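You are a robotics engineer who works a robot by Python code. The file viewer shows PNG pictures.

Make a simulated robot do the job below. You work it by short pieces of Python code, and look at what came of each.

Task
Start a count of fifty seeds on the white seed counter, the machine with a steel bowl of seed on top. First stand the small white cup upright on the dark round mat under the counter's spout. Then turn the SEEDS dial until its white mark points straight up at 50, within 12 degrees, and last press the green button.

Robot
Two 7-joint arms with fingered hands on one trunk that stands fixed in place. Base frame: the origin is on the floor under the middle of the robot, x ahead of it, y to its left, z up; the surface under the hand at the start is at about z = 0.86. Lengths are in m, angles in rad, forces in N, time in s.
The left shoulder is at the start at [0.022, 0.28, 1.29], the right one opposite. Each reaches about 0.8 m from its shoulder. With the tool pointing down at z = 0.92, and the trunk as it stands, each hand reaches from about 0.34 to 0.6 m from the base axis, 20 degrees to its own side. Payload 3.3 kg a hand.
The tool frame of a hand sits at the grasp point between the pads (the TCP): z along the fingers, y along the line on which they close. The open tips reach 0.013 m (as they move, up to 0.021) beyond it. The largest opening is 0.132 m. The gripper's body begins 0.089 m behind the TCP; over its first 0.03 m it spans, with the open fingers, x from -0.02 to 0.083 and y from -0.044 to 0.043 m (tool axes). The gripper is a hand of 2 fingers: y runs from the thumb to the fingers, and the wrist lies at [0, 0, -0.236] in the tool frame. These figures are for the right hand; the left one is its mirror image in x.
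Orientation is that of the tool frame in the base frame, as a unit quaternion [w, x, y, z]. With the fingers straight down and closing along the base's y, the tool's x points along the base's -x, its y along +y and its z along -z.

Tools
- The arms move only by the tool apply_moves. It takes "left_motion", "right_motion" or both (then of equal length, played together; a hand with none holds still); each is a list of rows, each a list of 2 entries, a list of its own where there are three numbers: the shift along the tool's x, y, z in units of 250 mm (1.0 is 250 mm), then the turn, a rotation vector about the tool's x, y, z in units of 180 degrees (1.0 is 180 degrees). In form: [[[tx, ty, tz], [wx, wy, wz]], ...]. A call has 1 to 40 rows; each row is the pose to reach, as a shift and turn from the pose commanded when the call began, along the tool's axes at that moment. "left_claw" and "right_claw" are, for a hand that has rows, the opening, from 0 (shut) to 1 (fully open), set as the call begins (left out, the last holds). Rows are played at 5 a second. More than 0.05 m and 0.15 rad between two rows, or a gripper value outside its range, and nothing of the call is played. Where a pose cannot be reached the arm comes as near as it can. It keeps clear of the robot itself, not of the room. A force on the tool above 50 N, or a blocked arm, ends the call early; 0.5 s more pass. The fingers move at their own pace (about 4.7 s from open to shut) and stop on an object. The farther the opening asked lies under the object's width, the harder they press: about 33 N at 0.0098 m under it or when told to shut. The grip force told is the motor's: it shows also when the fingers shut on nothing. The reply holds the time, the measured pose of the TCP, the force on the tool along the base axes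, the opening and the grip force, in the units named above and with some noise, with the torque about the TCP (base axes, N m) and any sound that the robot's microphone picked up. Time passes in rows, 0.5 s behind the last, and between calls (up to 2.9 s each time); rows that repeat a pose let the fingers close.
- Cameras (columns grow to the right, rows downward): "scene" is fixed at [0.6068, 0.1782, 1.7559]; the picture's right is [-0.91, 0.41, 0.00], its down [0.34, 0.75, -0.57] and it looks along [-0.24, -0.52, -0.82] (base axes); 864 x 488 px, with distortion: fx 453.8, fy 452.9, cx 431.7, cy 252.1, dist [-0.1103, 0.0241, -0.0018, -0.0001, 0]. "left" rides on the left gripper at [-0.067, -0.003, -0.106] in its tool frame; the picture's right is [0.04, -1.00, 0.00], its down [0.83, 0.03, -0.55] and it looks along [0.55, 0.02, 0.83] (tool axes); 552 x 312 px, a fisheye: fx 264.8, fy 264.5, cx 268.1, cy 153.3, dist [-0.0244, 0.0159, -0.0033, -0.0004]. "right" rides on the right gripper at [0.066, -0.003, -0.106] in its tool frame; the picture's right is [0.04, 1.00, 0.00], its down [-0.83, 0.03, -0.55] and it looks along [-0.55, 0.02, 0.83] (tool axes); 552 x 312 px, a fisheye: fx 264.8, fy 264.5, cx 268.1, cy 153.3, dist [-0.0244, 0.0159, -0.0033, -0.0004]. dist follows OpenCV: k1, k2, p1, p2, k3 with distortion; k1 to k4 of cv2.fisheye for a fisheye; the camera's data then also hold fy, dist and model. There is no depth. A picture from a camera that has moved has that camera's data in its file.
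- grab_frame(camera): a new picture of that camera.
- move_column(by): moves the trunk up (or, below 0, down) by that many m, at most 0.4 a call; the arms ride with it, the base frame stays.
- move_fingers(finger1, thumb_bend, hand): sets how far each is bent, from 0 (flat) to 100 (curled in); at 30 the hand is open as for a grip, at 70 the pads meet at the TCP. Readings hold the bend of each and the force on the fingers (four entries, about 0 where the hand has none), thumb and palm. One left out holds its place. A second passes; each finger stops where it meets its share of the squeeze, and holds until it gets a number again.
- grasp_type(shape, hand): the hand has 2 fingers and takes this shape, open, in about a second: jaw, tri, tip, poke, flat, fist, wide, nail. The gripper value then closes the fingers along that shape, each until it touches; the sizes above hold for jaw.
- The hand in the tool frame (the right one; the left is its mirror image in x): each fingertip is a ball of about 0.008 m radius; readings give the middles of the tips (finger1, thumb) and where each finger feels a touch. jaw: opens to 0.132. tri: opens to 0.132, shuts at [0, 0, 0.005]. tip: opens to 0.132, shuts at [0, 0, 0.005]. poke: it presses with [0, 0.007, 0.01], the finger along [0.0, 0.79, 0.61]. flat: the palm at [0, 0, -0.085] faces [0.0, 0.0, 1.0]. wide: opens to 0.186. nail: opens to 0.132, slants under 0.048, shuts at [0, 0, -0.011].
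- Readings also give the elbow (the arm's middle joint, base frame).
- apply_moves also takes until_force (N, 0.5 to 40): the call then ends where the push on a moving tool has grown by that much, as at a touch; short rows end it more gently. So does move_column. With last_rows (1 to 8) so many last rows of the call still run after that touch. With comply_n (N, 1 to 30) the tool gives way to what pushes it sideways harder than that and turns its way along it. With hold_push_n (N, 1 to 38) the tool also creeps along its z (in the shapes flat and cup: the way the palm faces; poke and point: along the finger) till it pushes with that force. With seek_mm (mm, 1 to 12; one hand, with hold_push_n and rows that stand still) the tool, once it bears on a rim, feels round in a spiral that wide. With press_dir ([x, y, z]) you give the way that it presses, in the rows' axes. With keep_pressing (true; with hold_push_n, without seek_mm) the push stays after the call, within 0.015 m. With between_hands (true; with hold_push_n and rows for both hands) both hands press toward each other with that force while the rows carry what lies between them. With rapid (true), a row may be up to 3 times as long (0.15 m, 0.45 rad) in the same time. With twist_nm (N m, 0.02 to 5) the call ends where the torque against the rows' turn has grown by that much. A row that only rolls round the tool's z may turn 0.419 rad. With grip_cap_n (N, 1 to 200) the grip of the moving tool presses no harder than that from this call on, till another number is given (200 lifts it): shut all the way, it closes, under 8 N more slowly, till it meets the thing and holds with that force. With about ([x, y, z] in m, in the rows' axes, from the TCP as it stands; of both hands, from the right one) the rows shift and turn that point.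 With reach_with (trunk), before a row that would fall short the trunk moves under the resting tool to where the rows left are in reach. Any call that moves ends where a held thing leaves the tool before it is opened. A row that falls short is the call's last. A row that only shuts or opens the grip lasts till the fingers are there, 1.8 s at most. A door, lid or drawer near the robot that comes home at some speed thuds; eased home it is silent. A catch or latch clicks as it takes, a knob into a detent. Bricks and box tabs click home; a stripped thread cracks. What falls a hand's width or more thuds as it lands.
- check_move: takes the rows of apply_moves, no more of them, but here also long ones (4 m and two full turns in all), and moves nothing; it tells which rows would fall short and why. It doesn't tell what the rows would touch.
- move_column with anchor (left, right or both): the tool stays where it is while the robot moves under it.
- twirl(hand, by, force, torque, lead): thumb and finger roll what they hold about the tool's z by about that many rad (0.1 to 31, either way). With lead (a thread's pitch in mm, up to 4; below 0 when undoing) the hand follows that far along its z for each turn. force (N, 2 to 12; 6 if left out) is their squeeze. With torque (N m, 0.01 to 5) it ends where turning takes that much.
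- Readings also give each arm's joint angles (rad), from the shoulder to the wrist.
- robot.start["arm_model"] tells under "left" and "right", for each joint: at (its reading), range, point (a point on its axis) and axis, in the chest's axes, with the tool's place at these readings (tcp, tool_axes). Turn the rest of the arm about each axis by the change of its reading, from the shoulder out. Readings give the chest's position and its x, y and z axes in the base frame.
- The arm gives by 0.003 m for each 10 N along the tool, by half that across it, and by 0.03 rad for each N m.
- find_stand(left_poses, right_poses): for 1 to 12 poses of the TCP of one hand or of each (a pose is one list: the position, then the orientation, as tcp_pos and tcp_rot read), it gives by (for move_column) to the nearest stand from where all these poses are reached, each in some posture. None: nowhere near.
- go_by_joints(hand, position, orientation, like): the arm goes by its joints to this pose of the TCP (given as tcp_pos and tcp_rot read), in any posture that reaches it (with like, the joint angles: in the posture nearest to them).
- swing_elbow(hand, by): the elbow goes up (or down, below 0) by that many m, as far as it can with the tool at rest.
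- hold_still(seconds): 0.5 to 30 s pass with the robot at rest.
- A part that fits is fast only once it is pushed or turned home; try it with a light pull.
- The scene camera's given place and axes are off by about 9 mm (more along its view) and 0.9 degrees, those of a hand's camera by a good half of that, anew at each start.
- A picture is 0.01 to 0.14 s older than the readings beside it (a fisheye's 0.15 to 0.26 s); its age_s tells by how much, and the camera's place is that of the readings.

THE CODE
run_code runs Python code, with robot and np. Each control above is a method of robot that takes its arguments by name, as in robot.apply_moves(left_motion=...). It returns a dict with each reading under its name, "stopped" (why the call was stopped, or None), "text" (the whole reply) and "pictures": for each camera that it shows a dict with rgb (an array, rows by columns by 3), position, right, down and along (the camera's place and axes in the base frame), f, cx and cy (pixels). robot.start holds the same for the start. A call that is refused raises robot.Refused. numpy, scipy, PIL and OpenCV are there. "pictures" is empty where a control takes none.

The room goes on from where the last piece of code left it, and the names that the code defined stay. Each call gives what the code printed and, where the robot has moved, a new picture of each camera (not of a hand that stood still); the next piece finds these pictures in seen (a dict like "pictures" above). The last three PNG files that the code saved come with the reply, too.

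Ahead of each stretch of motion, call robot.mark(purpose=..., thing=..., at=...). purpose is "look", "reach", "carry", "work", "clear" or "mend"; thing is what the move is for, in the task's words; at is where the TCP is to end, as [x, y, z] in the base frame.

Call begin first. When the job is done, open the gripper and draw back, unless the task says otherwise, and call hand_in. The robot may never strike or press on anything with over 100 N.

Request:
begin()

```text
The code runs in /workdir/runs/start0.
clock: 0.0
left_tcp_pos: [0.2786, -0.0503, 1.2726]
left_tcp_rot: [-0.001, 0.0, 1.0, 0.001]
left_contact_force: [0.1, 0.1, 1.0]
left_torque: [0.0, -0.02, 0.02]
left_width: 0.1318
left_grasp_force: 0.0
left_shape: jaw
left_bend: [30.0, 30.0]
left_finger forces: [0.0, 0.0, 0.0, 0.1, 0.0, 0.1]
left_fingertips: [[0.0003, 0.0739, 0.0049], [-0.0002, -0.0747, 0.005]]
left_joint angles: [2.847, -0.325, -2.162, 1.354, -0.347, 1.337, -0.899]
left_elbow: [0.1184, 0.1643, 1.5435]
right_tcp_pos: [0.3824, -0.418, 1.1412]
right_tcp_rot: [0.0, 0.001, 1.0, 0.001]
right_contact_force: [0.7, -0.6, 0.7]
right_torque: [0.01, -0.01, 0.03]
right_width: 0.1317
right_grasp_force: 0.0
right_shape: jaw
right_bend: [30.0, 30.0]
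right_finger forces: [0.1, 0.0, 0.1, 0.0, 0.1, 0.0]
right_fingertips: [[-0.0004, 0.0739, 0.0051], [-0.0001, -0.074, 0.0049]]
right_joint angles: [-0.48, 2.552, 0.304, 1.733, -0.97, 0.74, 0.812]
right_elbow: [0.1647, -0.4326, 1.4947]
trunk travel left (down, up): [-0.571, 0.19]
chest position: [0.0059, -0.0024, 1.2906]
chest axes: [[0.9999, -0.0002, -0.0106], [0.0002, 1.0, 0.0021], [0.0106, -0.0021, 0.9999]]
at 0 s; pictures: scene, right, left
```

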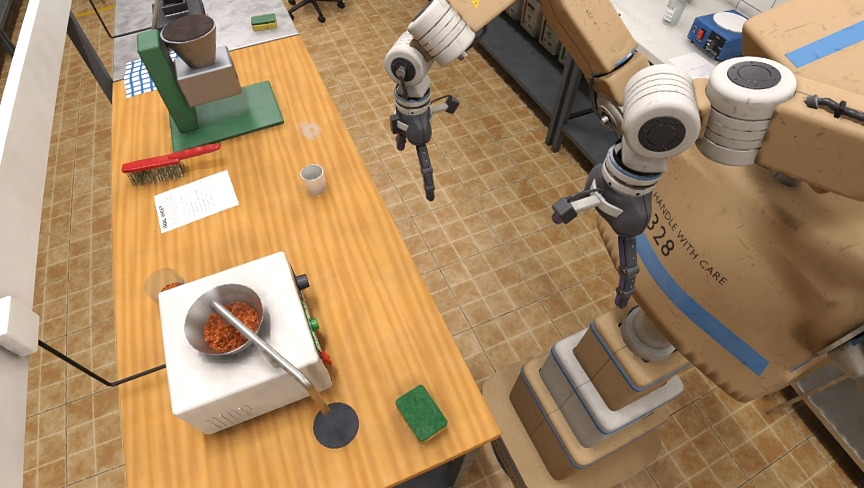

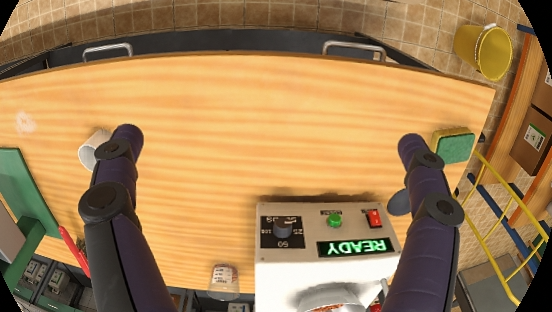

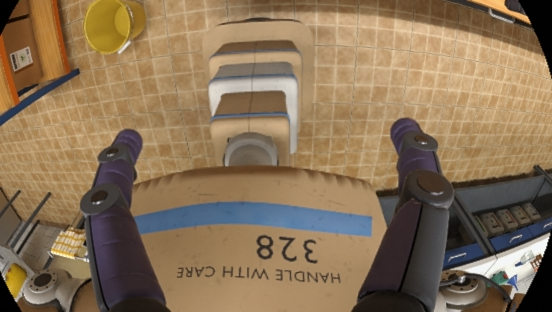

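```python
import cv2, json
from PIL import Image
S=robot.start
print([k for k in S.keys()])
for c,p in S['pictures'].items():
    print(c,{k:(v if k!='rgb' else v.shape) for k,v in p.items()})
print(S['arm_model'])
def save(p,name,box=None,s=2):
    im=p['rgb'] if isinstance(p,dict) else p
    if box: im=im[box[1]:box[3],box[0]:box[2]]
    im=cv2.resize(np.asarray(im),None,fx=s,fy=s,interpolation=cv2.INTER_CUBIC)
    Image.fromarray(im).save(name)
save(S['pictures']['scene'],'a.png',(100,130,520,488),3)
save(S['pictures']['right'],'b.png',None,3)
```

```text
['stopped', 'text', 'clock', 'left_tcp_pos', 'left_tcp_rot', 'left_contact_force', 'left_torque', 'left_width', 'left_grasp_force', 'left_shape', 'left_bend', 'left_finger forces', 'left_fingertips', 'left_joint angles', 'left_elbow', 'right_tcp_pos', 'right_tcp_rot', 'right_contact_force', 'right_torque', 'right_width', 'right_grasp_force', 'right_shape', 'right_bend', 'right_finger forces', 'right_fingertips', 'right_joint angles', 'right_elbow', 'trunk travel left (down, up)', 'chest position', 'chest axes', 'pictures', 'arm_model']
scene {'position': array([0.6068, 0.1782, 1.7559]), 'right': array([-0.9116,  0.411 ,  0.    ]), 'down': array([ 0.3363,  0.746 , -0.5748]), 'along': array([-0.2362, -0.524 , -0.8183]), 'f': 453.8, 'cx': 431.7, 'cy': 252.1, 'fy': 452.9, 'dist': array([-1.103e-01,  2.410e-02, -1.800e-03, -1.000e-04,  0.000e+00]), 'model': 'radial', 'age_s': 0.03, 'rgb': (488, 864, 3)}
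right {'position': array([ 0.3168, -0.4216,  1.2464]), 'right': array([-0.0408,  0.9992,  0.0023]), 'down': array([0.8334, 0.0327, 0.5518]), 'along': array([ 0.5513,  0.0244, -0.834 ]), 'f': 264.8, 'cx': 268.1, 'cy': 153.3, 'fy': 264.5, 'dist': array([-0.0244,  0.0159, -0.0033, -0.0004]), 'model': 'fisheye', 'age_s': 0.202, 'rgb': (312, 552, 3)}
left {'position': array([ 0.346 , -0.0529,  1.3767]), 'right': array([-0.0409, -0.9991, -0.0011]), 'down': array([-0.8317,  0.0334,  0.5542]), 'along': array([-0.5537,  0.0236, -0.8324]), 'f': 264.8, 'cx': 268.1, 'cy': 153.3, 'fy': 264.5, 'dist': array([-0.0244,  0.0159, -0.0033, -0.0004]), 'model': 'fisheye', 'age_s': 0.182, 'rgb': (312, 552, 3)}
{'left': {'at': [2.84593, -0.32463, -2.16281, 1.3549, -0.34732, 1.33762, -0.89815], 'range': [[-1.15192, 2.96706], [-0.40143, 2.56563], [-2.56563, 2.56563], [0.03491, 2.51327], [-1.46608, 1.46608], [-2.00713, 2.00713], [-3.00197, 3.00197]], 'point': [[0.0163, 0.2169, 0.0005], [0.0163, 0.2829, 0.0003], [0.0402, 0.2552, 0.0797], [0.109, 0.1683, 0.2531], [0.2139, -0.0014, 0.2394], [0.2679, -0.0444, 0.2238], [0.2686, -0.0446, 0.1688]], 'axis': [[0.0, -1.0, 0.0021], [-0.9574, 0.0006, 0.2886], [-0.2735, 0.317, -0.9081], [0.8459, 0.5287, -0.0702], [-0.1691, 0.1409, -0.9755], [0.6233, 0.782, 0.005], [-0.0119, 0.0031, 0.9999]], 'slides': [False, False, False, False, False, False, False], 'tcp': [0.2708, -0.0451, -0.0125], 'tool_axes': [[-0.9999, 0.0002, -0.0119], [0.0003, 1.0, -0.0031], [0.0119, -0.0031, -0.9999]]}, 'right': {'at': [-0.48049, 2.55219, 0.30351, 1.73311, -0.97023, 0.74054, 0.81123], 'range': [[-1.15192, 2.96706], [-0.40143, 2.56563], [-2.56563, 2.56563], [0.03491, 2.51327], [-1.46608, 1.46608], [-2.00713, 2.00713], [-3.00197, 3.00197]], 'point': [[0.0163, -0.2114, 0.0014], [0.0163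, -0.2775, 0.0015], [0.0497, -0.3259, 0.0661], [0.1538, -0.4319, 0.2086], [0.337, -0.3801, 0.1472], [0.3722, -0.4131, 0.0955], [0.3729, -0.4132, 0.0405]], 'axis': [[0.0, -1.0, 0.0021], [-0.8881, 0.001, 0.4597], [0.3822, -0.5543, 0.7394], [-0.0216, 0.7946, 0.6068], [0.5264, -0.5069, 0.6826], [0.689, 0.7248, 0.0069], [0.0126, -0.0024, -0.9999]], 'slides': [False, False, False, False, False, False, False], 'tcp': [0.3752, -0.4137, -0.1408], 'tool_axes': [[-0.9999, 0.0005, -0.0126], [0.0005, 1.0, -0.0024], [0.0126, -0.0024, -0.9999]]}}
at 0 s; pictures: a.png, b.png
```

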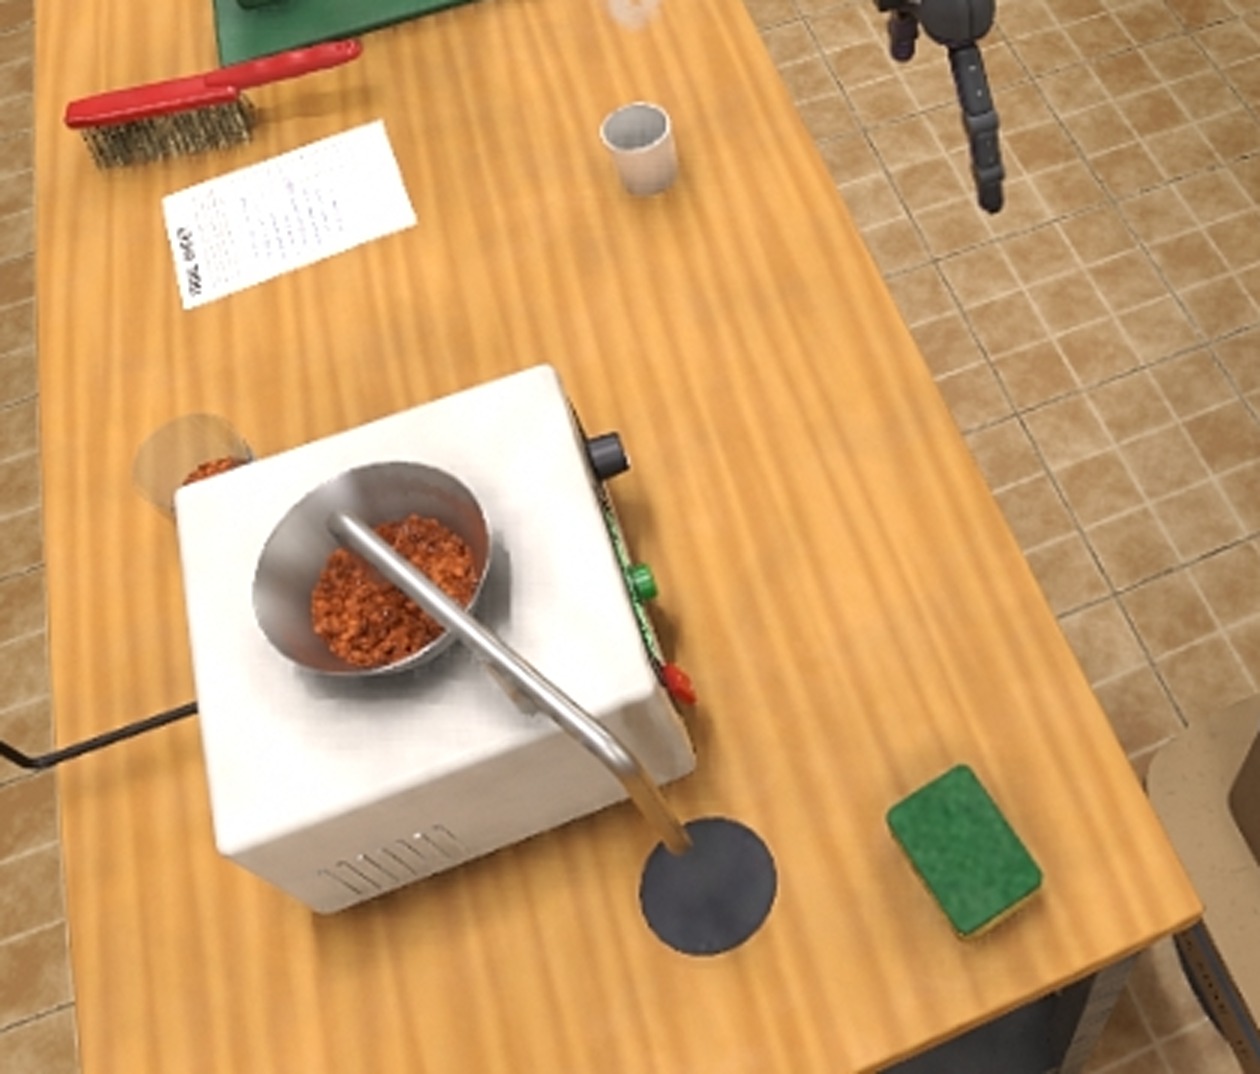

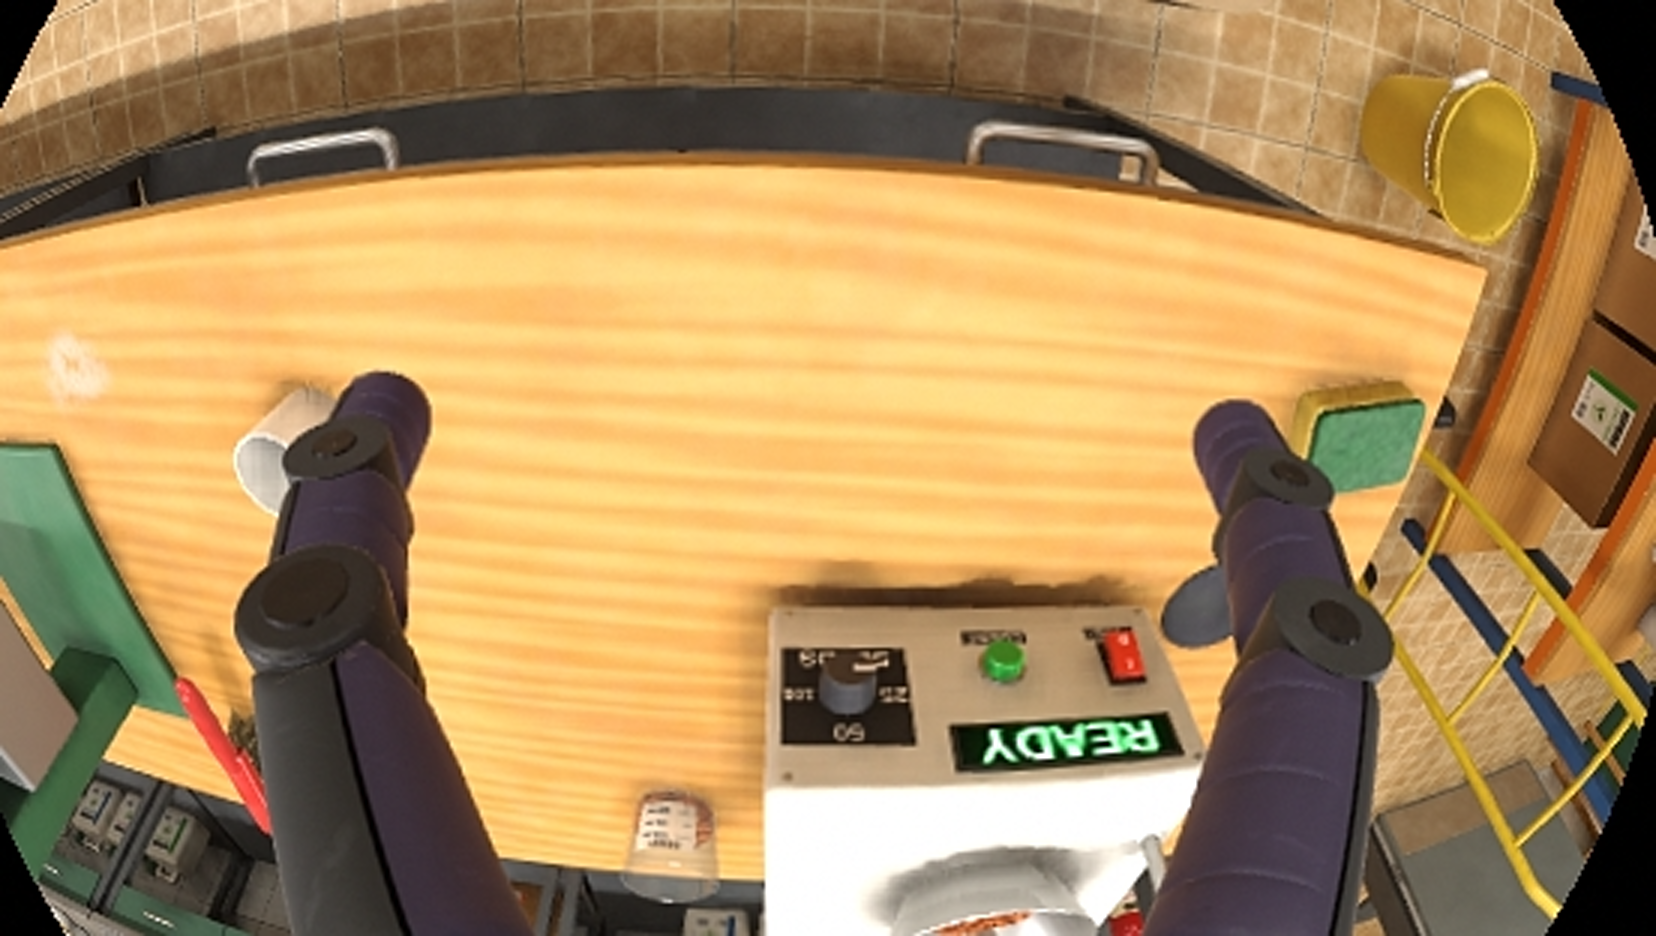

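```python
from scipy.spatial.transform import Rotation as Rot, Slerp
def K(p): return np.array([[p['f'],0,p['cx']],[0,p['fy'],p['cy']],[0,0,1.]])
def ray(p,uv):
    pts=np.array([[uv]],float)
    if p['model']=='fisheye': n=cv2.fisheye.undistortPoints(pts,K(p),np.array(p['dist'],float))[0,0]
    else: n=cv2.undistortPointsIter(pts,K(p),np.array(p['dist'],float),None,None,(3,100,1e-9))[0,0]
    d=n[0]*np.array(p['right'])+n[1]*np.array(p['down'])+np.array(p['along'])
    return np.array(p['position']),d/np.linalg.norm(d)
def onz(p,uv,z):
    o,d=ray(p,uv); return o+d*(z-o[2])/d[2]
def proj(p,X):
    X=np.atleast_2d(np.array(X,float))-p['position']
    C=np.stack([X@p['right'],X@p['down'],X@p['along']],1)
    if p['model']=='fisheye': return cv2.fisheye.projectPoints(C[:,None,:],np.zeros(3),np.zeros(3),K(p),np.array(p['dist'],float))[0][:,0]
    return cv2.projectPoints(C,np.zeros(3),np.zeros(3),K(p),np.array(p['dist'],float))[0][:,0]
def tri(obs):
    A=np.zeros((3,3));b=np.zeros(3);R=[ray(p,uv) for p,uv in obs]
    for o,d in R:
        M=np.eye(3)-np.outer(d,d);A+=M;b+=M@o
    X=np.linalg.solve(A,b)
    return X.round(4),[round(float(np.linalg.norm(np.cross(X-o,d))),4) for o,d in R]
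sc=S['pictures']['scene'];r0=S['pictures']['right']
def a(u,v): return (100+(u+.5)/3-.5,130+(v+.5)/3-.5)
def b(u,v): return ((u+.5)/3-.5,(v+.5)/3-.5)
for n,A_,B_ in [('table corner',(1201,912),(1486,270)),('green',(654,582),(1003,660)),('dial',(626,452),(848,674)),('top corner R',(550,367),(767,787)),('red',(690,692),(1122,650)),('bottom corner L',(695,765),(1143,607)),('sponge',(1042,880),(1424,402)),('sponge2',(963,766),(1322,408))]:
    print(n,tri([(sc,a(*A_)),(r0,b(*B_))]))
for n,A_ in [('mat',(708,886)),('matL',(640,890)),('matR',(777,880)),('cupbase',(651,175)),('table corner',(1201,912)),('table edge',(745,0)),('table edge2',(860,1070)),('bl',(695,765)),('bl2',(322,912)),('sponge',(965,860))]:
    print(n,onz(sc,a(*A_),0.86).round(4))
save(sc,'a.png',(285,150,345,210),12)
save(sc,'b.png',(270,260,380,460),6)
save(np.rot90(r0['rgb'][190:290,245:425],2),'c.png',None,8)
```

```text
table corner (array([0.4016, 0.0466, 0.8564]), [0.0017, 0.0017])
green (array([ 0.6546, -0.2861,  0.9348]), [0.0056, 0.0056])
dial (array([ 0.6427, -0.3801,  0.9557]), [0.0059, 0.0059])
top corner R (array([ 0.6683, -0.4235,  1.0162]), [0.0041, 0.0041])
red (array([ 0.6567, -0.2044,  0.9274]), [0.0058, 0.0058])
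bottom corner L (array([ 0.669 , -0.172 ,  0.8803]), [0.0017, 0.0017])
sponge (array([ 0.491 , -0.0078,  0.8893]), [0.0005, 0.0005])
sponge2 (array([ 0.5051, -0.0962,  0.8858]), [0.0015, 0.0015])
mat [ 0.6863 -0.0978  0.86  ]
matL [ 0.7279 -0.1128  0.86  ]
matR [ 0.6439 -0.0837  0.86  ]
cupbase [ 0.5447 -0.7167  0.86  ]
table corner [0.4041 0.0467 0.86  ]
table edge [ 0.3927 -0.9114  0.86  ]
table edge2 [0.637  0.0451 0.86  ]
bl [ 0.6691 -0.1788  0.86  ]
bl2 [ 0.9265 -0.1794  0.86  ]
sponge [ 0.5276 -0.0465  0.86  ]
at 0 s; pictures: a.png, b.png, c.png
```

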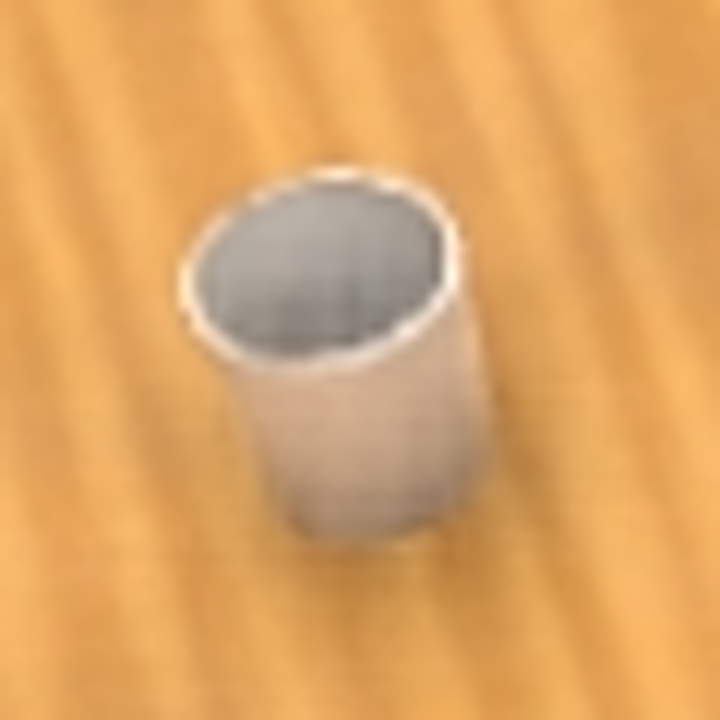

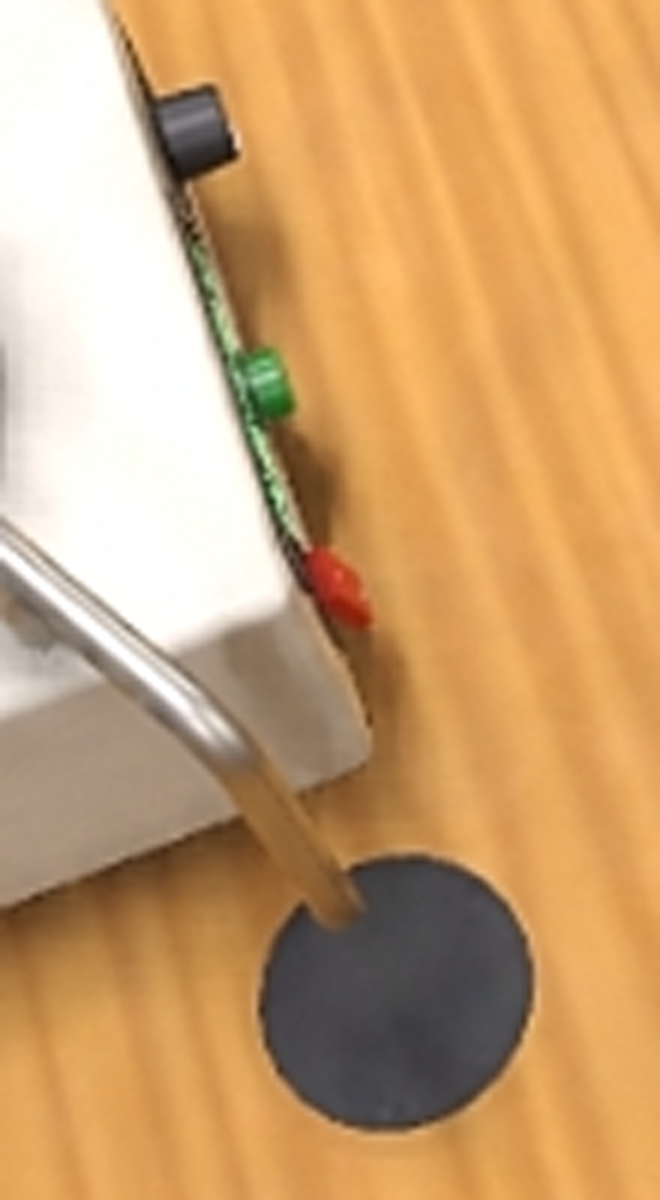

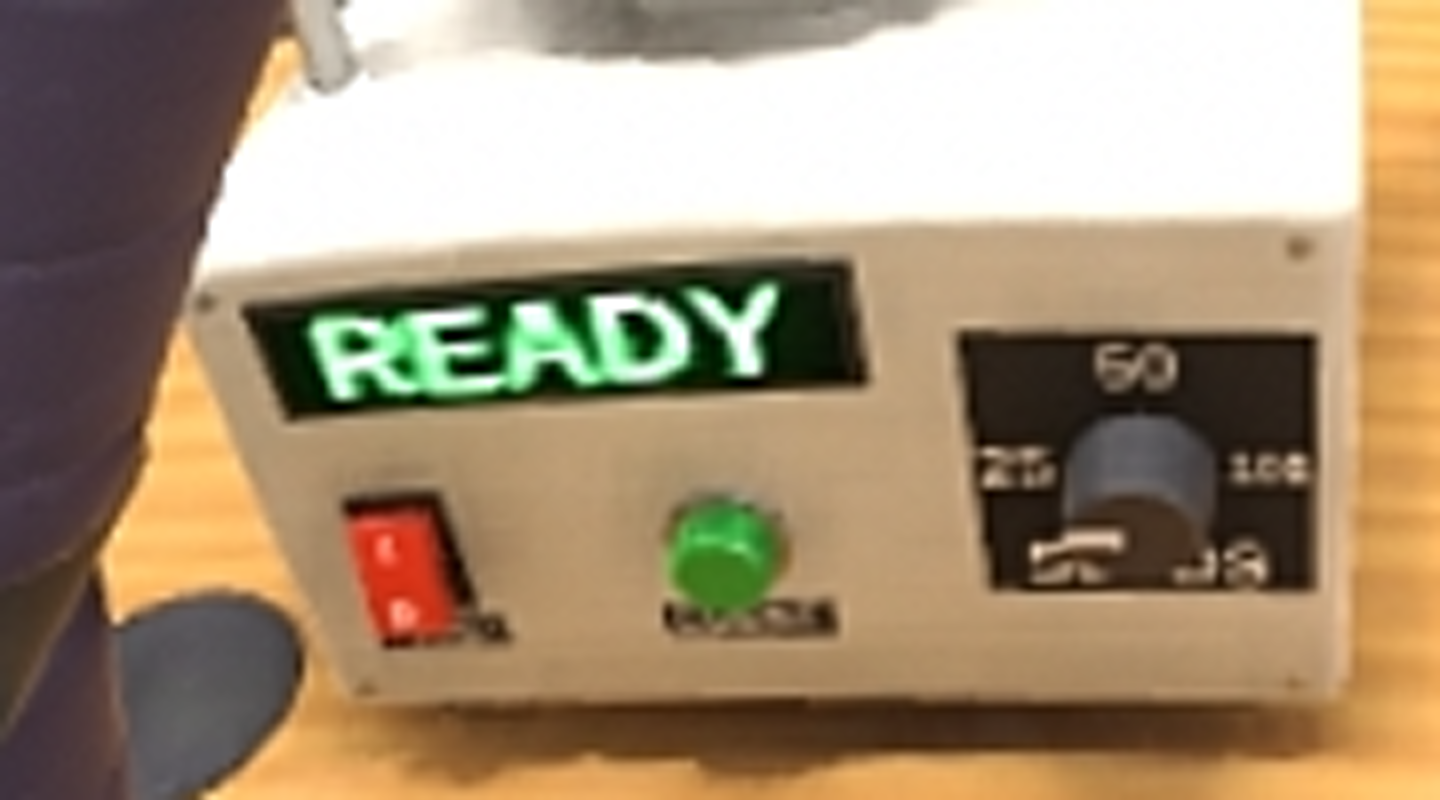

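```python
def avg(cam,n=6):
    ps=[robot.grab_frame(camera=cam)['pictures'][cam] for i in range(n)]
    p=dict(ps[-1]); p['rgb']=np.mean([q['rgb'].astype(float) for q in ps],0).round().astype(np.uint8)
    for k in ('position','right','down','along'): p[k]=np.mean([q[k] for q in ps],0)
    return p
def Rq(q): return Rot.from_quat([q[1],q[2],q[3],q[0]])
def qR(R):
    q=R.as_quat(); return [float(q[3]),float(q[0]),float(q[1]),float(q[2])]
g=robot.grab_frame(camera='scene'); print(g['text'][:400]); print(g.keys())
sc=avg('scene'); r0=avg('right')
def over(p,pts,name,box=None,s=4,col=(255,0,0),r=1):
    if box is None: box=(0,0,p['rgb'].shape[1],p['rgb'].shape[0])
    im=cv2.resize(p['rgb'][box[1]:box[3],box[0]:box[2]],None,fx=s,fy=s,interpolation=cv2.INTER_CUBIC).copy()
    if len(pts):
        for u,v in proj(p,pts):
            cv2.circle(im,(int(round((u-box[0]+.5)*s-.5)),int(round((v-box[1]+.5)*s-.5))),r,col,-1)
    if name: Image.fromarray(im).save(name)
    return im
def ball(p,c,r,n=24):
    d=np.array(c)-p['position'];d/=np.linalg.norm(d);e=np.cross(d,[1,0.1,0]);e/=np.linalg.norm(e);f=np.cross(d,e)
    return [c+r*(np.cos(t)*e+np.sin(t)*f) for t in np.linspace(0,2*np.pi,n,endpoint=False)]+[c]
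def tips(st,h): return [np.array(st[h+'_tcp_pos'])+Rq(st[h+'_tcp_rot']).apply(t) for t in st[h+'_fingertips']]
over(r0,sum([ball(r0,c,0.008) for c in tips(S,'right')],[]),'a.png',(60,100,470,200),4)
P=sum([ball(sc,c,0.008) for c in tips(S,'right')+tips(S,'left')],[])
i1=over(sc,P,None,(380,120,460,210),8);i2=over(sc,P,None,(580,230,660,320),8)
Image.fromarray(np.hstack([i1,i2])).save('b.png')
save(r0,'c.png',(65,115,135,185),12)
```

```text
taken
dict_keys(['stopped', 'text', 'taken', 'pictures'])
at 0 s; pictures: a.png, b.png, c.png
```

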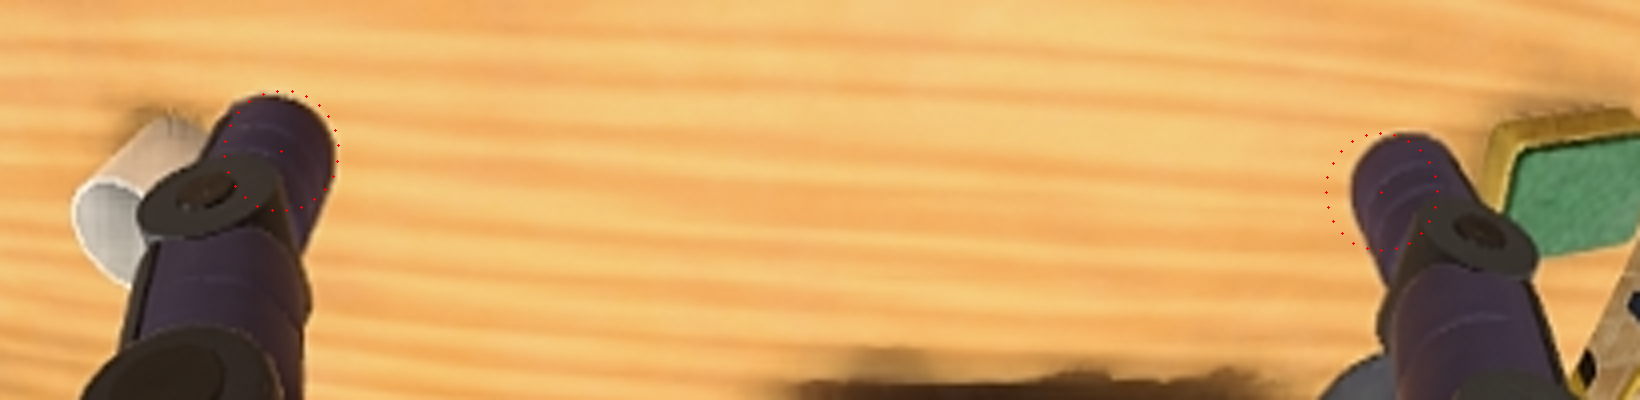

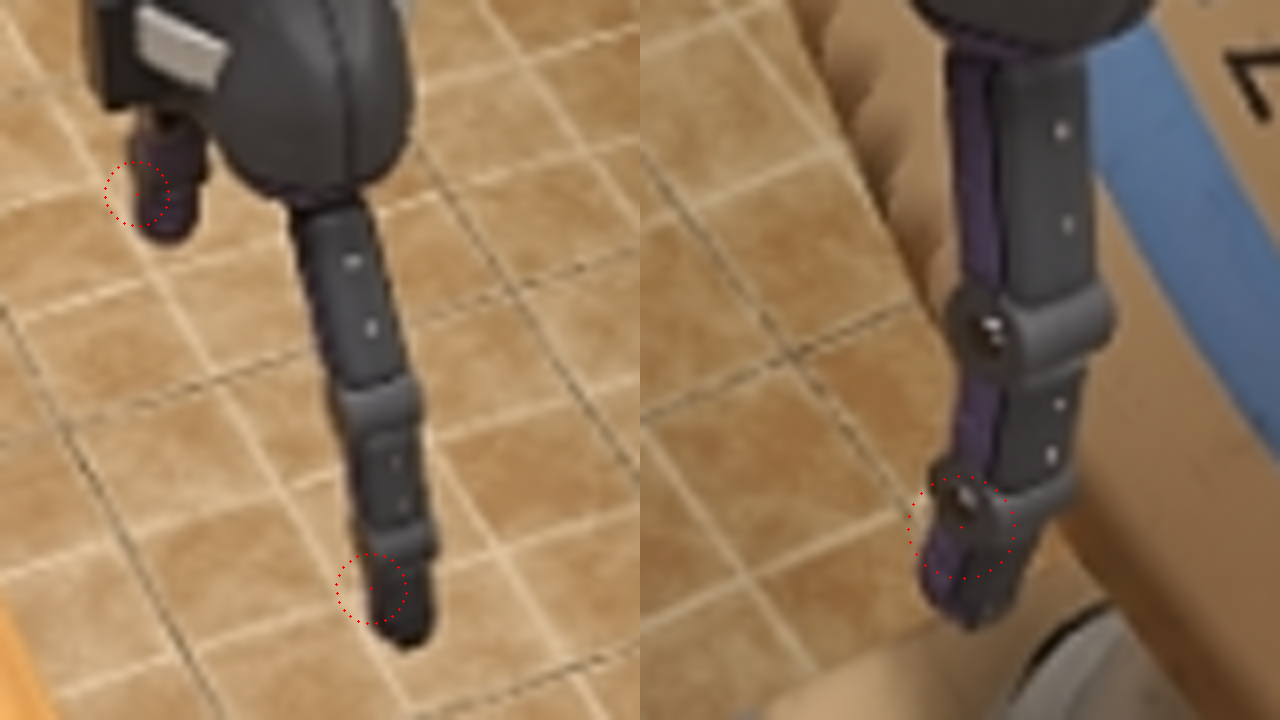

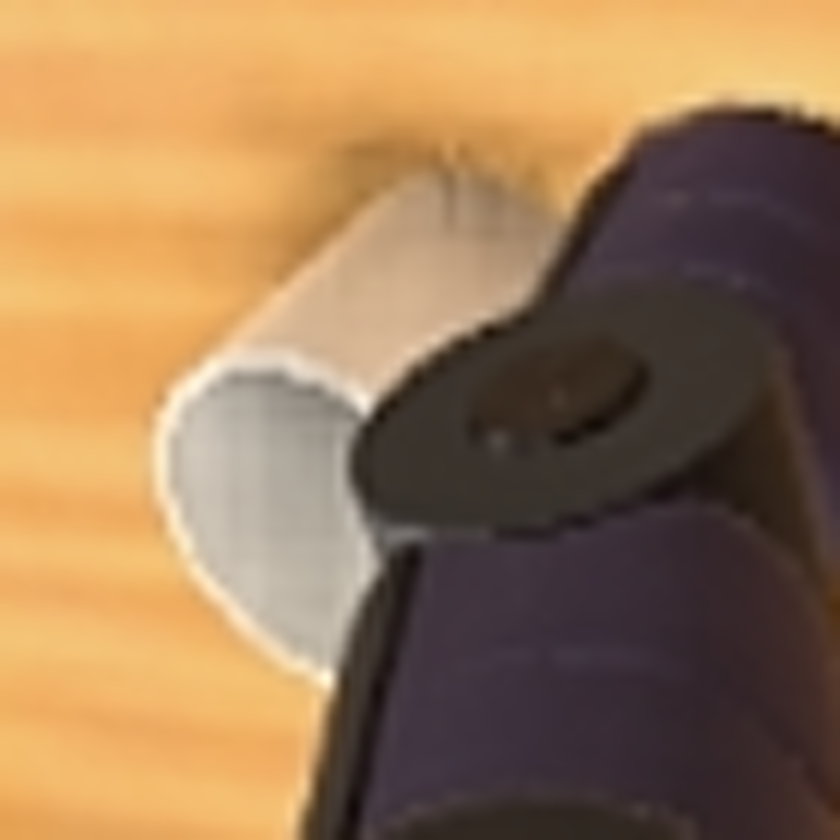

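```python
from scipy.optimize import least_squares
def px(box,s,u,v): return (box[0]+(u+.5)/s-.5,box[1]+(v+.5)/s-.5)
def corr(p,c):
    B=np.stack([p['right'],p['down'],p['along']],1)
    q=dict(p); q['position']=np.array(p['position'])+B@c[:3]
    B2=B@Rot.from_rotvec(c[3:]).as_matrix()
    q['right'],q['down'],q['along']=B2.T
    return q
tr=tips(S,'right');tl=tips(S,'left')
known=[('s',sc,tr[1],(400.3,146.1),0.7),('s',sc,tr[0],(429.8,196.2),0.7),('s',sc,tl[0],(620.8,302.1),1.0),
       ('r',r0,tr[1],(128.6,138.6),1.5),('r',r0,tr[0],(410.9,147.1),1.5)]
def c0(u,v): return (424-((u+.5)/8-.5),289-((v+.5)/8-.5))
B6=(270,260)
shared={'corner':[('s',sc,a(1201,912),1),('r',r0,b(1486,270),1)],
 'green':[('s',sc,px(B6,6,286,381),1),('r',r0,c0(718,570),0.7)],
 'dial':[('s',sc,px(B6,6,227,122),0.7),('r',r0,c0(1136,541),0.7)],
 'topR':[('s',sc,a(551,364),1.2),('r',r0,c0(1360,208),1.2)],
 'topL':[('s',sc,px(B6,6,288,598),1.5),('r',r0,c0(180,278),2)],
 }
rim_s=[px((285,150),12,*q) for q in [(187,290),(215,228),(275,186),(340,173),(410,190),(453,255),(420,318),(360,353),(290,367),(220,347)]]
rim_r=[px((65,115),12,*q) for q in [(355,408),(310,372),(255,360),(195,385),(163,450),(180,540),(240,625),(320,678)]]
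base_s=[px((285,150),12,*q) for q in [(300,532),(360,547),(425,532),(475,490)]]
base_r=[px((65,115),12,*q) for q in [(430,168),(480,172),(540,205)]]
mat_s=[px(B6,6,*q) for q in [(260,1010),(290,915),(410,853),(490,885),(535,980),(500,1075),(385,1133),(295,1095)]]
mat_r=[c0(*q) for q in [(130,620),(220,590),(280,610),(303,665),(270,730),(200,775),(135,793)]]
circ={'rim':[('s',sc,rim_s),('r',r0,rim_r)],'base':[('s',sc,base_s),('r',r0,base_r)],'mat':[('s',sc,mat_s),('r',r0,mat_r)]}
def solve(verbose=True,extra=None):
    names=list(shared)
    x0=np.r_[np.zeros(12),[0.86,0.545,-0.72,0.065,0.028,0.024,0.686,-0.098,0.044],np.concatenate([tri([(o[1],o[2]) for o in shared[n]])[0] for n in names])]
    def res(x):
        C={'s':x[:6],'r':x[6:12]};zt,cx,cy,h,rr,rb,mx,my,mr=x[12:21];P=dict(zip(names,x[21:].reshape(-1,3)))
        r=[x[:3]/[.005,.005,.008],x[3:6]/.009,x[6:9]/[.003,.003,.004],x[9:12]/.006,[(zt-.86)/.006,(P['corner'][2]-zt)/.002,(rr-rb)/.005]]
        for c,p,X,uv,s in known: r.append((proj(corr(p,C[c]),X)[0]-uv)/s)
        for n in names:
            for c,p,uv,s in shared[n]: r.append((proj(corr(p,C[c]),P[n])[0]-uv)/s)
        for n,(X,R_,s) in {'rim':([cx,cy,zt+h],rr,.6),'base':([cx,cy,zt],rb,1.2),'mat':([mx,my,zt+.002],mr,.7)}.items():
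            for c,p,uvs in circ[n]:
                q=corr(p,C[c]);sc_=np.linalg.norm(np.array(X)-q['position'])/q['f']
                r.append([(np.linalg.norm(onz(q,uv,X[2])-X)-R_)/sc_/s/1.2 for uv in uvs])
        if extra: r.append(extra(x,P))
        return np.concatenate(r)
    o=least_squares(res,x0,x_scale=0.005,diff_step=None,loss='soft_l1',f_scale=2)
    x=o.x;sd=np.sqrt(np.diag(np.linalg.inv(o.jac.T@o.jac)))
    if verbose:
        np.set_printoptions(suppress=True,precision=4,linewidth=160)
        print('cost',o.cost,len(o.fun),'max',np.abs(o.fun).max());print('scene',x[:6],'\nhand',x[6:12],sd[6:12]);print('zt,cx,cy,h,rr,rb,mx,my,mr',x[12:21],'\n',sd[12:21])
        for i,n in enumerate(names): print(n,x[21+3*i:24+3*i],sd[21+3*i:24+3*i])
    return x,dict(zip(names,x[21:].reshape(-1,3)))
X,PT=solve()
scc=corr(sc,X[:6])
for n,q in [('spout end',(340,915)),('bend',(225,750))]:
    for z in (0.92,0.94,0.96,0.98,1.0,1.05,1.08,1.1): print(n,z,onz(scc,px(B6,6,*q),z))
```

```text
cost 15.0396382623305 85 max 3.68426253759986
scene [-0.0004 -0.0073 -0.0038 -0.0024 -0.0062 -0.0083] 
hand [-0.0016 -0.0002  0.0037  0.0021  0.0013  0.0023] [0.001  0.0008 0.001  0.0046 0.0042 0.0037]
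zt,cx,cy,h,rr,rb,mx,my,mr [ 0.861   0.5552 -0.7276  0.0583  0.0292  0.029   0.6896 -0.1006  0.0439] 
 [0.0026 0.0019 0.0039 0.003  0.0005 0.0027 0.0025 0.0019 0.0006]
corner [0.4023 0.0414 0.8598] [0.0026 0.0026 0.0029]
green [ 0.6569 -0.2898  0.932 ] [0.0024 0.0019 0.0028]
dial [ 0.6469 -0.3853  0.9496] [0.0021 0.0017 0.0025]
topR [ 0.6722 -0.4287  1.0162] [0.0029 0.0022 0.0031]
topL [ 0.6708 -0.1756  1.0138] [0.003  0.003  0.0043]
spout end 0.92 [ 0.6931 -0.112   0.92  ]
spout end 0.94 [ 0.691  -0.1052  0.94  ]
spout end 0.96 [ 0.6889 -0.0984  0.96  ]
spout end 0.98 [ 0.6869 -0.0916  0.98  ]
spout end 1.0 [ 0.6848 -0.0848  1.    ]
spout end 1.05 [ 0.6796 -0.0678  1.05  ]
spout end 1.08 [ 0.6765 -0.0576  1.08  ]
spout end 1.1 [ 0.6744 -0.0509  1.1   ]
bend 0.92 [ 0.7118 -0.1771  0.92  ]
bend 0.94 [ 0.7093 -0.1687  0.94  ]
bend 0.96 [ 0.7068 -0.1604  0.96  ]
bend 0.98 [ 0.7043 -0.152   0.98  ]
bend 1.0 [ 0.7017 -0.1437  1.    ]
bend 1.05 [ 0.6954 -0.1228  1.05  ]
bend 1.08 [ 0.6917 -0.1103  1.08  ]
bend 1.1 [ 0.6891 -0.102   1.1   ]
at 0 s; pictures: none, as the robot has not moved
```

```python
AM=S['arm_model']['right']
def ori(yaw,pitch,roll=0):
    y,p=np.radians([yaw,pitch]); z=np.array([np.cos(p)*np.cos(y),np.cos(p)*np.sin(y),-np.sin(p)]); x=np.array([np.sin(p)*np.cos(y),np.sin(p)*np.sin(y),np.cos(p)])
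    return Rot.from_matrix(np.stack([x,np.cross(z,x),z],1))*Rot.from_rotvec([0,0,np.radians(roll)])
def fk(q,cp,ca):
    R=np.eye(3);t=np.zeros(3);J=[]
    for i in range(7):
        p=np.array(AM['point'][i]);ax=np.array(AM['axis'][i]);J.append(R@p+t)
        Ri=Rot.from_rotvec(ax/np.linalg.norm(ax)*(q[i]-AM['at'][i])).as_matrix()
        t=t+R@(p-Ri@p);R=R@Ri
    C=np.array(ca).T
    return C@(R@AM['tcp']+t)+cp,C@R@np.array(AM['tool_axes']).T,[C@j+cp for j in J]
cp0=np.array(S['chest position']);ca0=S['chest axes'];q0=np.array(S['right_joint angles'])
print(fk(q0,cp0,ca0))
poses={'cup':([0.555,-0.7276,0.897],ori(-35,25)),'mat':([0.6896,-0.1006,0.899],ori(12,25)),'dial0':([0.652,-0.385,0.95],ori(0,0,-45)),'dial1':([0.652,-0.385,0.95],ori(0,0,45)),'btn':([0.65,-0.29,0.932],ori(0,10,20))}
for n,(p,R) in poses.items():
    print(n,robot.find_stand(right_poses=[list(p)+qR(R)])['text'])
print(robot.find_stand(right_poses=[list(p)+qR(R) for p,R in poses.values()])['text'])
def row(p0,R0,p,R): return [(R0.inv().apply(np.array(p)-p0)/0.25).tolist(),((R0.inv()*R).as_rotvec()/np.pi).tolist()]
P0=np.array(S['right_tcp_pos']);R0=Rq(S['right_tcp_rot'])
for n,(p,R) in poses.items():
    print(n,robot.check_move(right_motion=[row(P0,R0,p,R)])['text'])
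```

```text
(array([ 0.3798, -0.4158,  1.1452]), array([[-0.9999,  0.0011,  0.0034],
       [ 0.0011,  1.    , -0.0002],
       [-0.0034, -0.0002, -0.9999]]), [array([ 0.0222, -0.2138,  1.2914]), array([ 0.0222, -0.2799,  1.2913]), array([ 0.0562, -0.3285,  1.3555]), array([ 0.1617, -0.4348,  1.4967]), array([ 0.3443, -0.3829,  1.4336]), array([ 0.379 , -0.4157,  1.3815]), array([ 0.3792, -0.4157,  1.3265])])
cup by: -0.3
mat by: -0.3
dial0 by: -0.2
dial1 by: -0.2
btn by: -0.1
by: -0.3
cup right hand would fall short: row 1 (row 1: joint 1, 2 at its end (1 is at the shoulder); short by 0.192 m and 1.169 rad; another posture of the arm reaches the last pose; with reach_with the robot looks for a place from which the rows are in reach)
right fingertips at the last pose, as now bent (base frame): [[0.515, -0.79, 0.897], [0.6, -0.669, 0.897]]
mat right hand would fall short: row 1 (row 1: joint 1, 2 at its end (1 is at the shoulder); short by 0.233 m and 1.361 rad; another posture of the arm reaches the last pose; with reach_with the robot looks for a place from which the rows are in reach)
right fingertips at the last pose, as now bent (base frame): [[0.708, -0.171, 0.898], [0.677, -0.026, 0.898]]
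dial0 right hand would fall short: row 1 (row 1: joint 1 at its end (1 is at the shoulder); short by 0.135 m and 1.047 rad; another posture of the arm reaches the last pose; with reach_with the robot looks for a place from which the rows are in reach)
right fingertips at the last pose, as now bent (base frame): [[0.655, -0.436, 1.004], [0.655, -0.332, 0.899]]
dial1 right hand would fall short: row 1 (row 1: joint 2, 5 at its end (1 is at the shoulder); short by 0.209 m and 1.641 rad; another posture of the arm reaches the last pose; with reach_with the robot looks for a place from which the rows are in reach)
right fingertips at the last pose, as now bent (base frame): [[0.656, -0.436, 0.899], [0.655, -0.332, 1.004]]
btn right hand would fall short: row 1 (row 1: joint 2, 5 at its end (1 is at the shoulder); short by 0.292 m and 2.304 rad; another posture of the arm reaches the last pose; with reach_with the robot looks for a place from which the rows are in reach)
right fingertips at the last pose, as now bent (base frame): [[0.649, -0.359, 0.908], [0.657, -0.22, 0.957]]
at 0 s; pictures: scene
```

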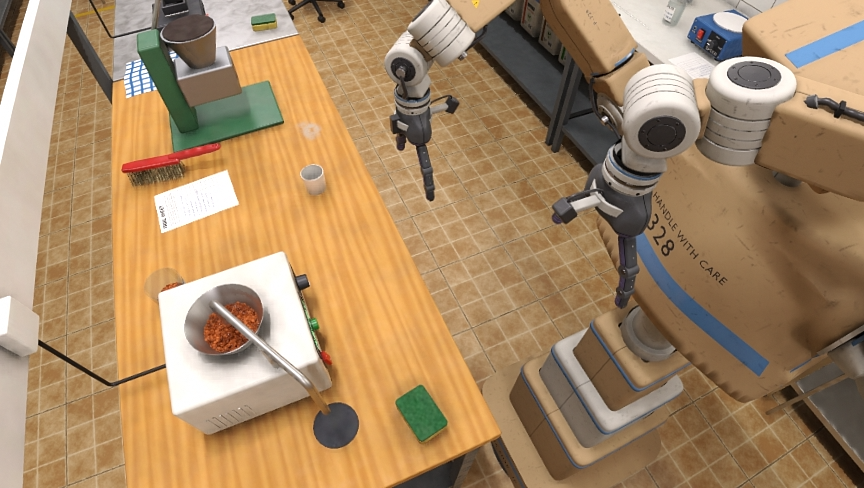

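```python
LO,HI=np.array(AM['range']).T
def ik(p,R,dz,qi,w=0.002,qref=None):
    cp=cp0+[0,0,dz];qref=qi if qref is None else qref
    def f(q):
        t,M,_=fk(q,cp,ca0)
        return np.r_[t-p,0.2*Rot.from_matrix(R.as_matrix().T@M).as_rotvec(),w*(q-qref)]
    o=least_squares(f,np.clip(qi,LO+1e-3,HI-1e-3),bounds=(LO,HI),max_nfev=60)
    return o.x,np.linalg.norm(o.fun[:6])
rng=np.random.default_rng(0)
np.set_printoptions(suppress=True,precision=2,linewidth=160)
for n,(p,R) in poses.items():
    w=np.array(p)+R.apply([0,0,-.236])
    print(n,'wrist',w,[round(np.linalg.norm(w-[0.022,-0.28,1.291+dz]),3) for dz in (0,-.1,-.15,-.2,-.25,-.3)])
print('max reach',max(np.linalg.norm(np.subtract(*[fk(np.r_[q0[:3],e,q0[4:]],cp0,ca0)[2][k] for k in (5,1)])) for e in np.linspace(.035,1,20)))
for e in (0.035,.5,1,1.5,2,2.5): print(e,np.linalg.norm(np.subtract(*[fk(np.r_[q0[:3],e,q0[4:]],cp0,ca0)[2][k] for k in (5,1)])))
for n in ('cup','mat','dial0'):
    p,R=poses[n];print(n);L=[]
    for i in range(25):
        q,e=ik(np.array(p),R,-.25,rng.uniform(LO,HI),w=0.0005)
        if e<0.002: L.append((fk(q,cp0+[0,0,-.25],ca0)[2][3],q))
    for el,q in sorted(L,key=lambda t:t[0][2]): print('  ',q,el,round(float(np.minimum(q-LO,HI-q).min()),2))
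```

```text
cup wrist [ 0.38 -0.6   1.  ] [np.float64(0.566), np.float64(0.521), np.float64(0.504), np.float64(0.492), np.float64(0.485), np.float64(0.483)]
mat wrist [ 0.48 -0.15  1.  ] [np.float64(0.56), np.float64(0.515), np.float64(0.499), np.float64(0.487), np.float64(0.48), np.float64(0.478)]
dial0 wrist [ 0.42 -0.39  0.95] [np.float64(0.532), np.float64(0.474), np.float64(0.45), np.float64(0.431), np.float64(0.418), np.float64(0.41)]
dial1 wrist [ 0.42 -0.39  0.95] [np.float64(0.532), np.float64(0.474), np.float64(0.45), np.float64(0.431), np.float64(0.418), np.float64(0.41)]
btn wrist [ 0.42 -0.29  0.97] [np.float64(0.508), np.float64(0.452), np.float64(0.43), np.float64(0.413), np.float64(0.402), np.float64(0.396)]
max reach 0.5354471042988846
0.035 0.5333580818626442
0.5 0.5301776761009149
1 0.49569315266370145
1.5 0.4313225317549598
2 0.34158616860454566
2.5 0.23370642144835976
cup
   [ 0.73  0.55  0.58  1.26 -0.26 -1.    1.69] [ 0.2  -0.45  0.88] 0.96
   [ 0.72  0.58  0.56  1.25 -0.28 -0.99  1.75] [ 0.19 -0.45  0.88] 0.98
   [ 0.84  0.41  0.72  1.27 -0.03 -1.03  1.27] [ 0.23 -0.41  0.88] 0.81
   [ 0.95  0.31  0.85  1.26  0.17 -1.01  0.9 ] [ 0.25 -0.39  0.9 ] 0.71
   [ 0.64  1.    0.02  1.22 -0.55 -0.76  2.61] [ 0.14 -0.52  0.93] 0.39
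   [ 0.67  1.07 -0.12  1.22 -0.56 -0.71  2.75] [ 0.13 -0.53  0.95] 0.25
   [ 1.3   0.17  1.24  1.23  0.5  -0.86  0.09] [ 0.3  -0.36  0.97] 0.57
   [ 0.82  1.21 -0.49  1.22 -0.55 -0.61  3.  ] [ 0.12 -0.55  0.98] 0.0
   [ 0.82  1.21 -0.49  1.22 -0.55 -0.61  3.  ] [ 0.12 -0.55  0.98] 0.0
   [ 1.28  1.31 -1.21  1.23 -0.49 -0.51 -3.  ] [ 0.12 -0.55  1.02] 0.0
   [ 1.28  1.31 -1.21  1.23 -0.49 -0.51 -3.  ] [ 0.12 -0.55  1.02] 0.0
   [ 1.72  1.31 -1.82  1.24 -0.44 -0.45 -2.83] [ 0.12 -0.55  1.05] 0.18
   [-1.05  1.91  0.75  1.25 -0.36 -0.39 -2.62] [ 0.13 -0.55  1.08] 0.1
   [-1.03  1.91  0.72  1.25 -0.35 -0.39 -2.61] [ 0.13 -0.55  1.08] 0.12
   [ 1.83  0.25  1.96  1.23  0.5  -0.52 -0.82] [ 0.29 -0.38  1.1 ] 0.61
   [-0.82  2.22 -0.02  1.27 -0.1  -0.3  -2.11] [ 0.17 -0.51  1.14] 0.34
   [ 2.18  0.55  2.57  1.26  0.22 -0.33 -1.52] [ 0.23 -0.45  1.16] 0.0
mat
   [ 0.87 -0.13 -0.31  1.31  0.04 -1.04  1.71] [ 0.26 -0.23  0.87] 0.27
   [ 0.84 -0.26 -0.18  1.3   0.21 -1.02  1.41] [ 0.25 -0.2   0.87] 0.14
   [ 0.91 -0.03 -0.42  1.31 -0.1  -1.03  1.97] [ 0.27 -0.26  0.88] 0.37
   [ 0.85 -0.4  -0.02  1.29  0.36 -0.97  1.08] [ 0.24 -0.17  0.88] 0.0
   [ 1.11  0.19 -0.8   1.28 -0.43 -0.94  2.67] [ 0.29 -0.32  0.93] 0.34
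   [ 1.21  0.25 -0.96  1.27 -0.5  -0.88  2.89] [ 0.3  -0.33  0.95] 0.11
   [ 1.25  0.27 -1.04  1.27 -0.52 -0.85  2.98] [ 0.3  -0.33  0.96] 0.02
   [ 1.27  0.27 -1.06  1.26 -0.52 -0.85  3.  ] [ 0.3  -0.33  0.97] 0.0
   [ 1.74  0.26 -1.88  1.27 -0.51 -0.57 -2.51] [ 0.31 -0.33  1.08] 0.49
   [ 1.84  0.21 -2.08  1.27 -0.47 -0.51 -2.34] [ 0.31 -0.32  1.1 ] 0.49
   [ 1.98  0.08 -2.4   1.29 -0.36 -0.42 -2.05] [ 0.3  -0.28  1.14] 0.17
dial0
   [ 0.54  0.24  0.2   1.66 -0.37 -0.6   1.1 ] [ 0.19 -0.36  0.81] 0.64
   [ 0.53  0.29  0.16  1.66 -0.34 -0.59  1.15] [ 0.19 -0.37  0.81] 0.69
   [ 0.61 -0.    0.49  1.65 -0.52 -0.68  0.83] [ 0.21 -0.29  0.82] 0.4
   [ 0.62 -0.02  0.51  1.65 -0.53 -0.68  0.81] [ 0.21 -0.29  0.82] 0.38
   [ 0.53  0.35  0.08  1.67 -0.29 -0.58  1.22] [ 0.18 -0.38  0.82] 0.76
   [ 0.63 -0.04  0.55  1.65 -0.54 -0.69  0.78] [ 0.21 -0.28  0.82] 0.36
   [ 0.55  0.6  -0.22  1.67 -0.12 -0.54  1.48] [ 0.17 -0.44  0.85] 0.84
   [ 0.57  0.65 -0.29  1.67 -0.08 -0.54  1.53] [ 0.17 -0.45  0.86] 0.84
   [ 0.69  0.84 -0.61  1.67  0.07 -0.54  1.74] [ 0.17 -0.49  0.9 ] 0.84
   [ 0.75  0.89 -0.73  1.67  0.12 -0.54  1.81] [ 0.17 -0.49  0.91] 0.84
   [ 1.09  1.02 -1.29  1.67  0.28 -0.57  2.05] [ 0.18 -0.51  0.97] 0.85
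   [ 1.53  1.02 -1.92  1.66  0.43 -0.63  2.28] [ 0.2  -0.51  1.02] 0.65
   [ 1.68  0.99 -2.15  1.65  0.48 -0.65  2.38] [ 0.2  -0.51  1.04] 0.42
   [ 1.81 -0.4   2.26  1.67 -0.19 -1.21 -1.23] [ 0.3  -0.19  1.09] 0.0
   [ 1.86 -0.37  2.31  1.67 -0.08 -1.22 -1.39] [ 0.3 -0.2  1.1] 0.04
   [-1.15  2.35  0.44  1.64  0.62 -0.75  2.68] [ 0.23 -0.48  1.1 ] 0.0
   [ 2.05 -0.08  2.57  1.65  0.49 -1.16 -2.26] [ 0.29 -0.27  1.15] 0.0
at 0 s; pictures: none, as the robot has not moved
```

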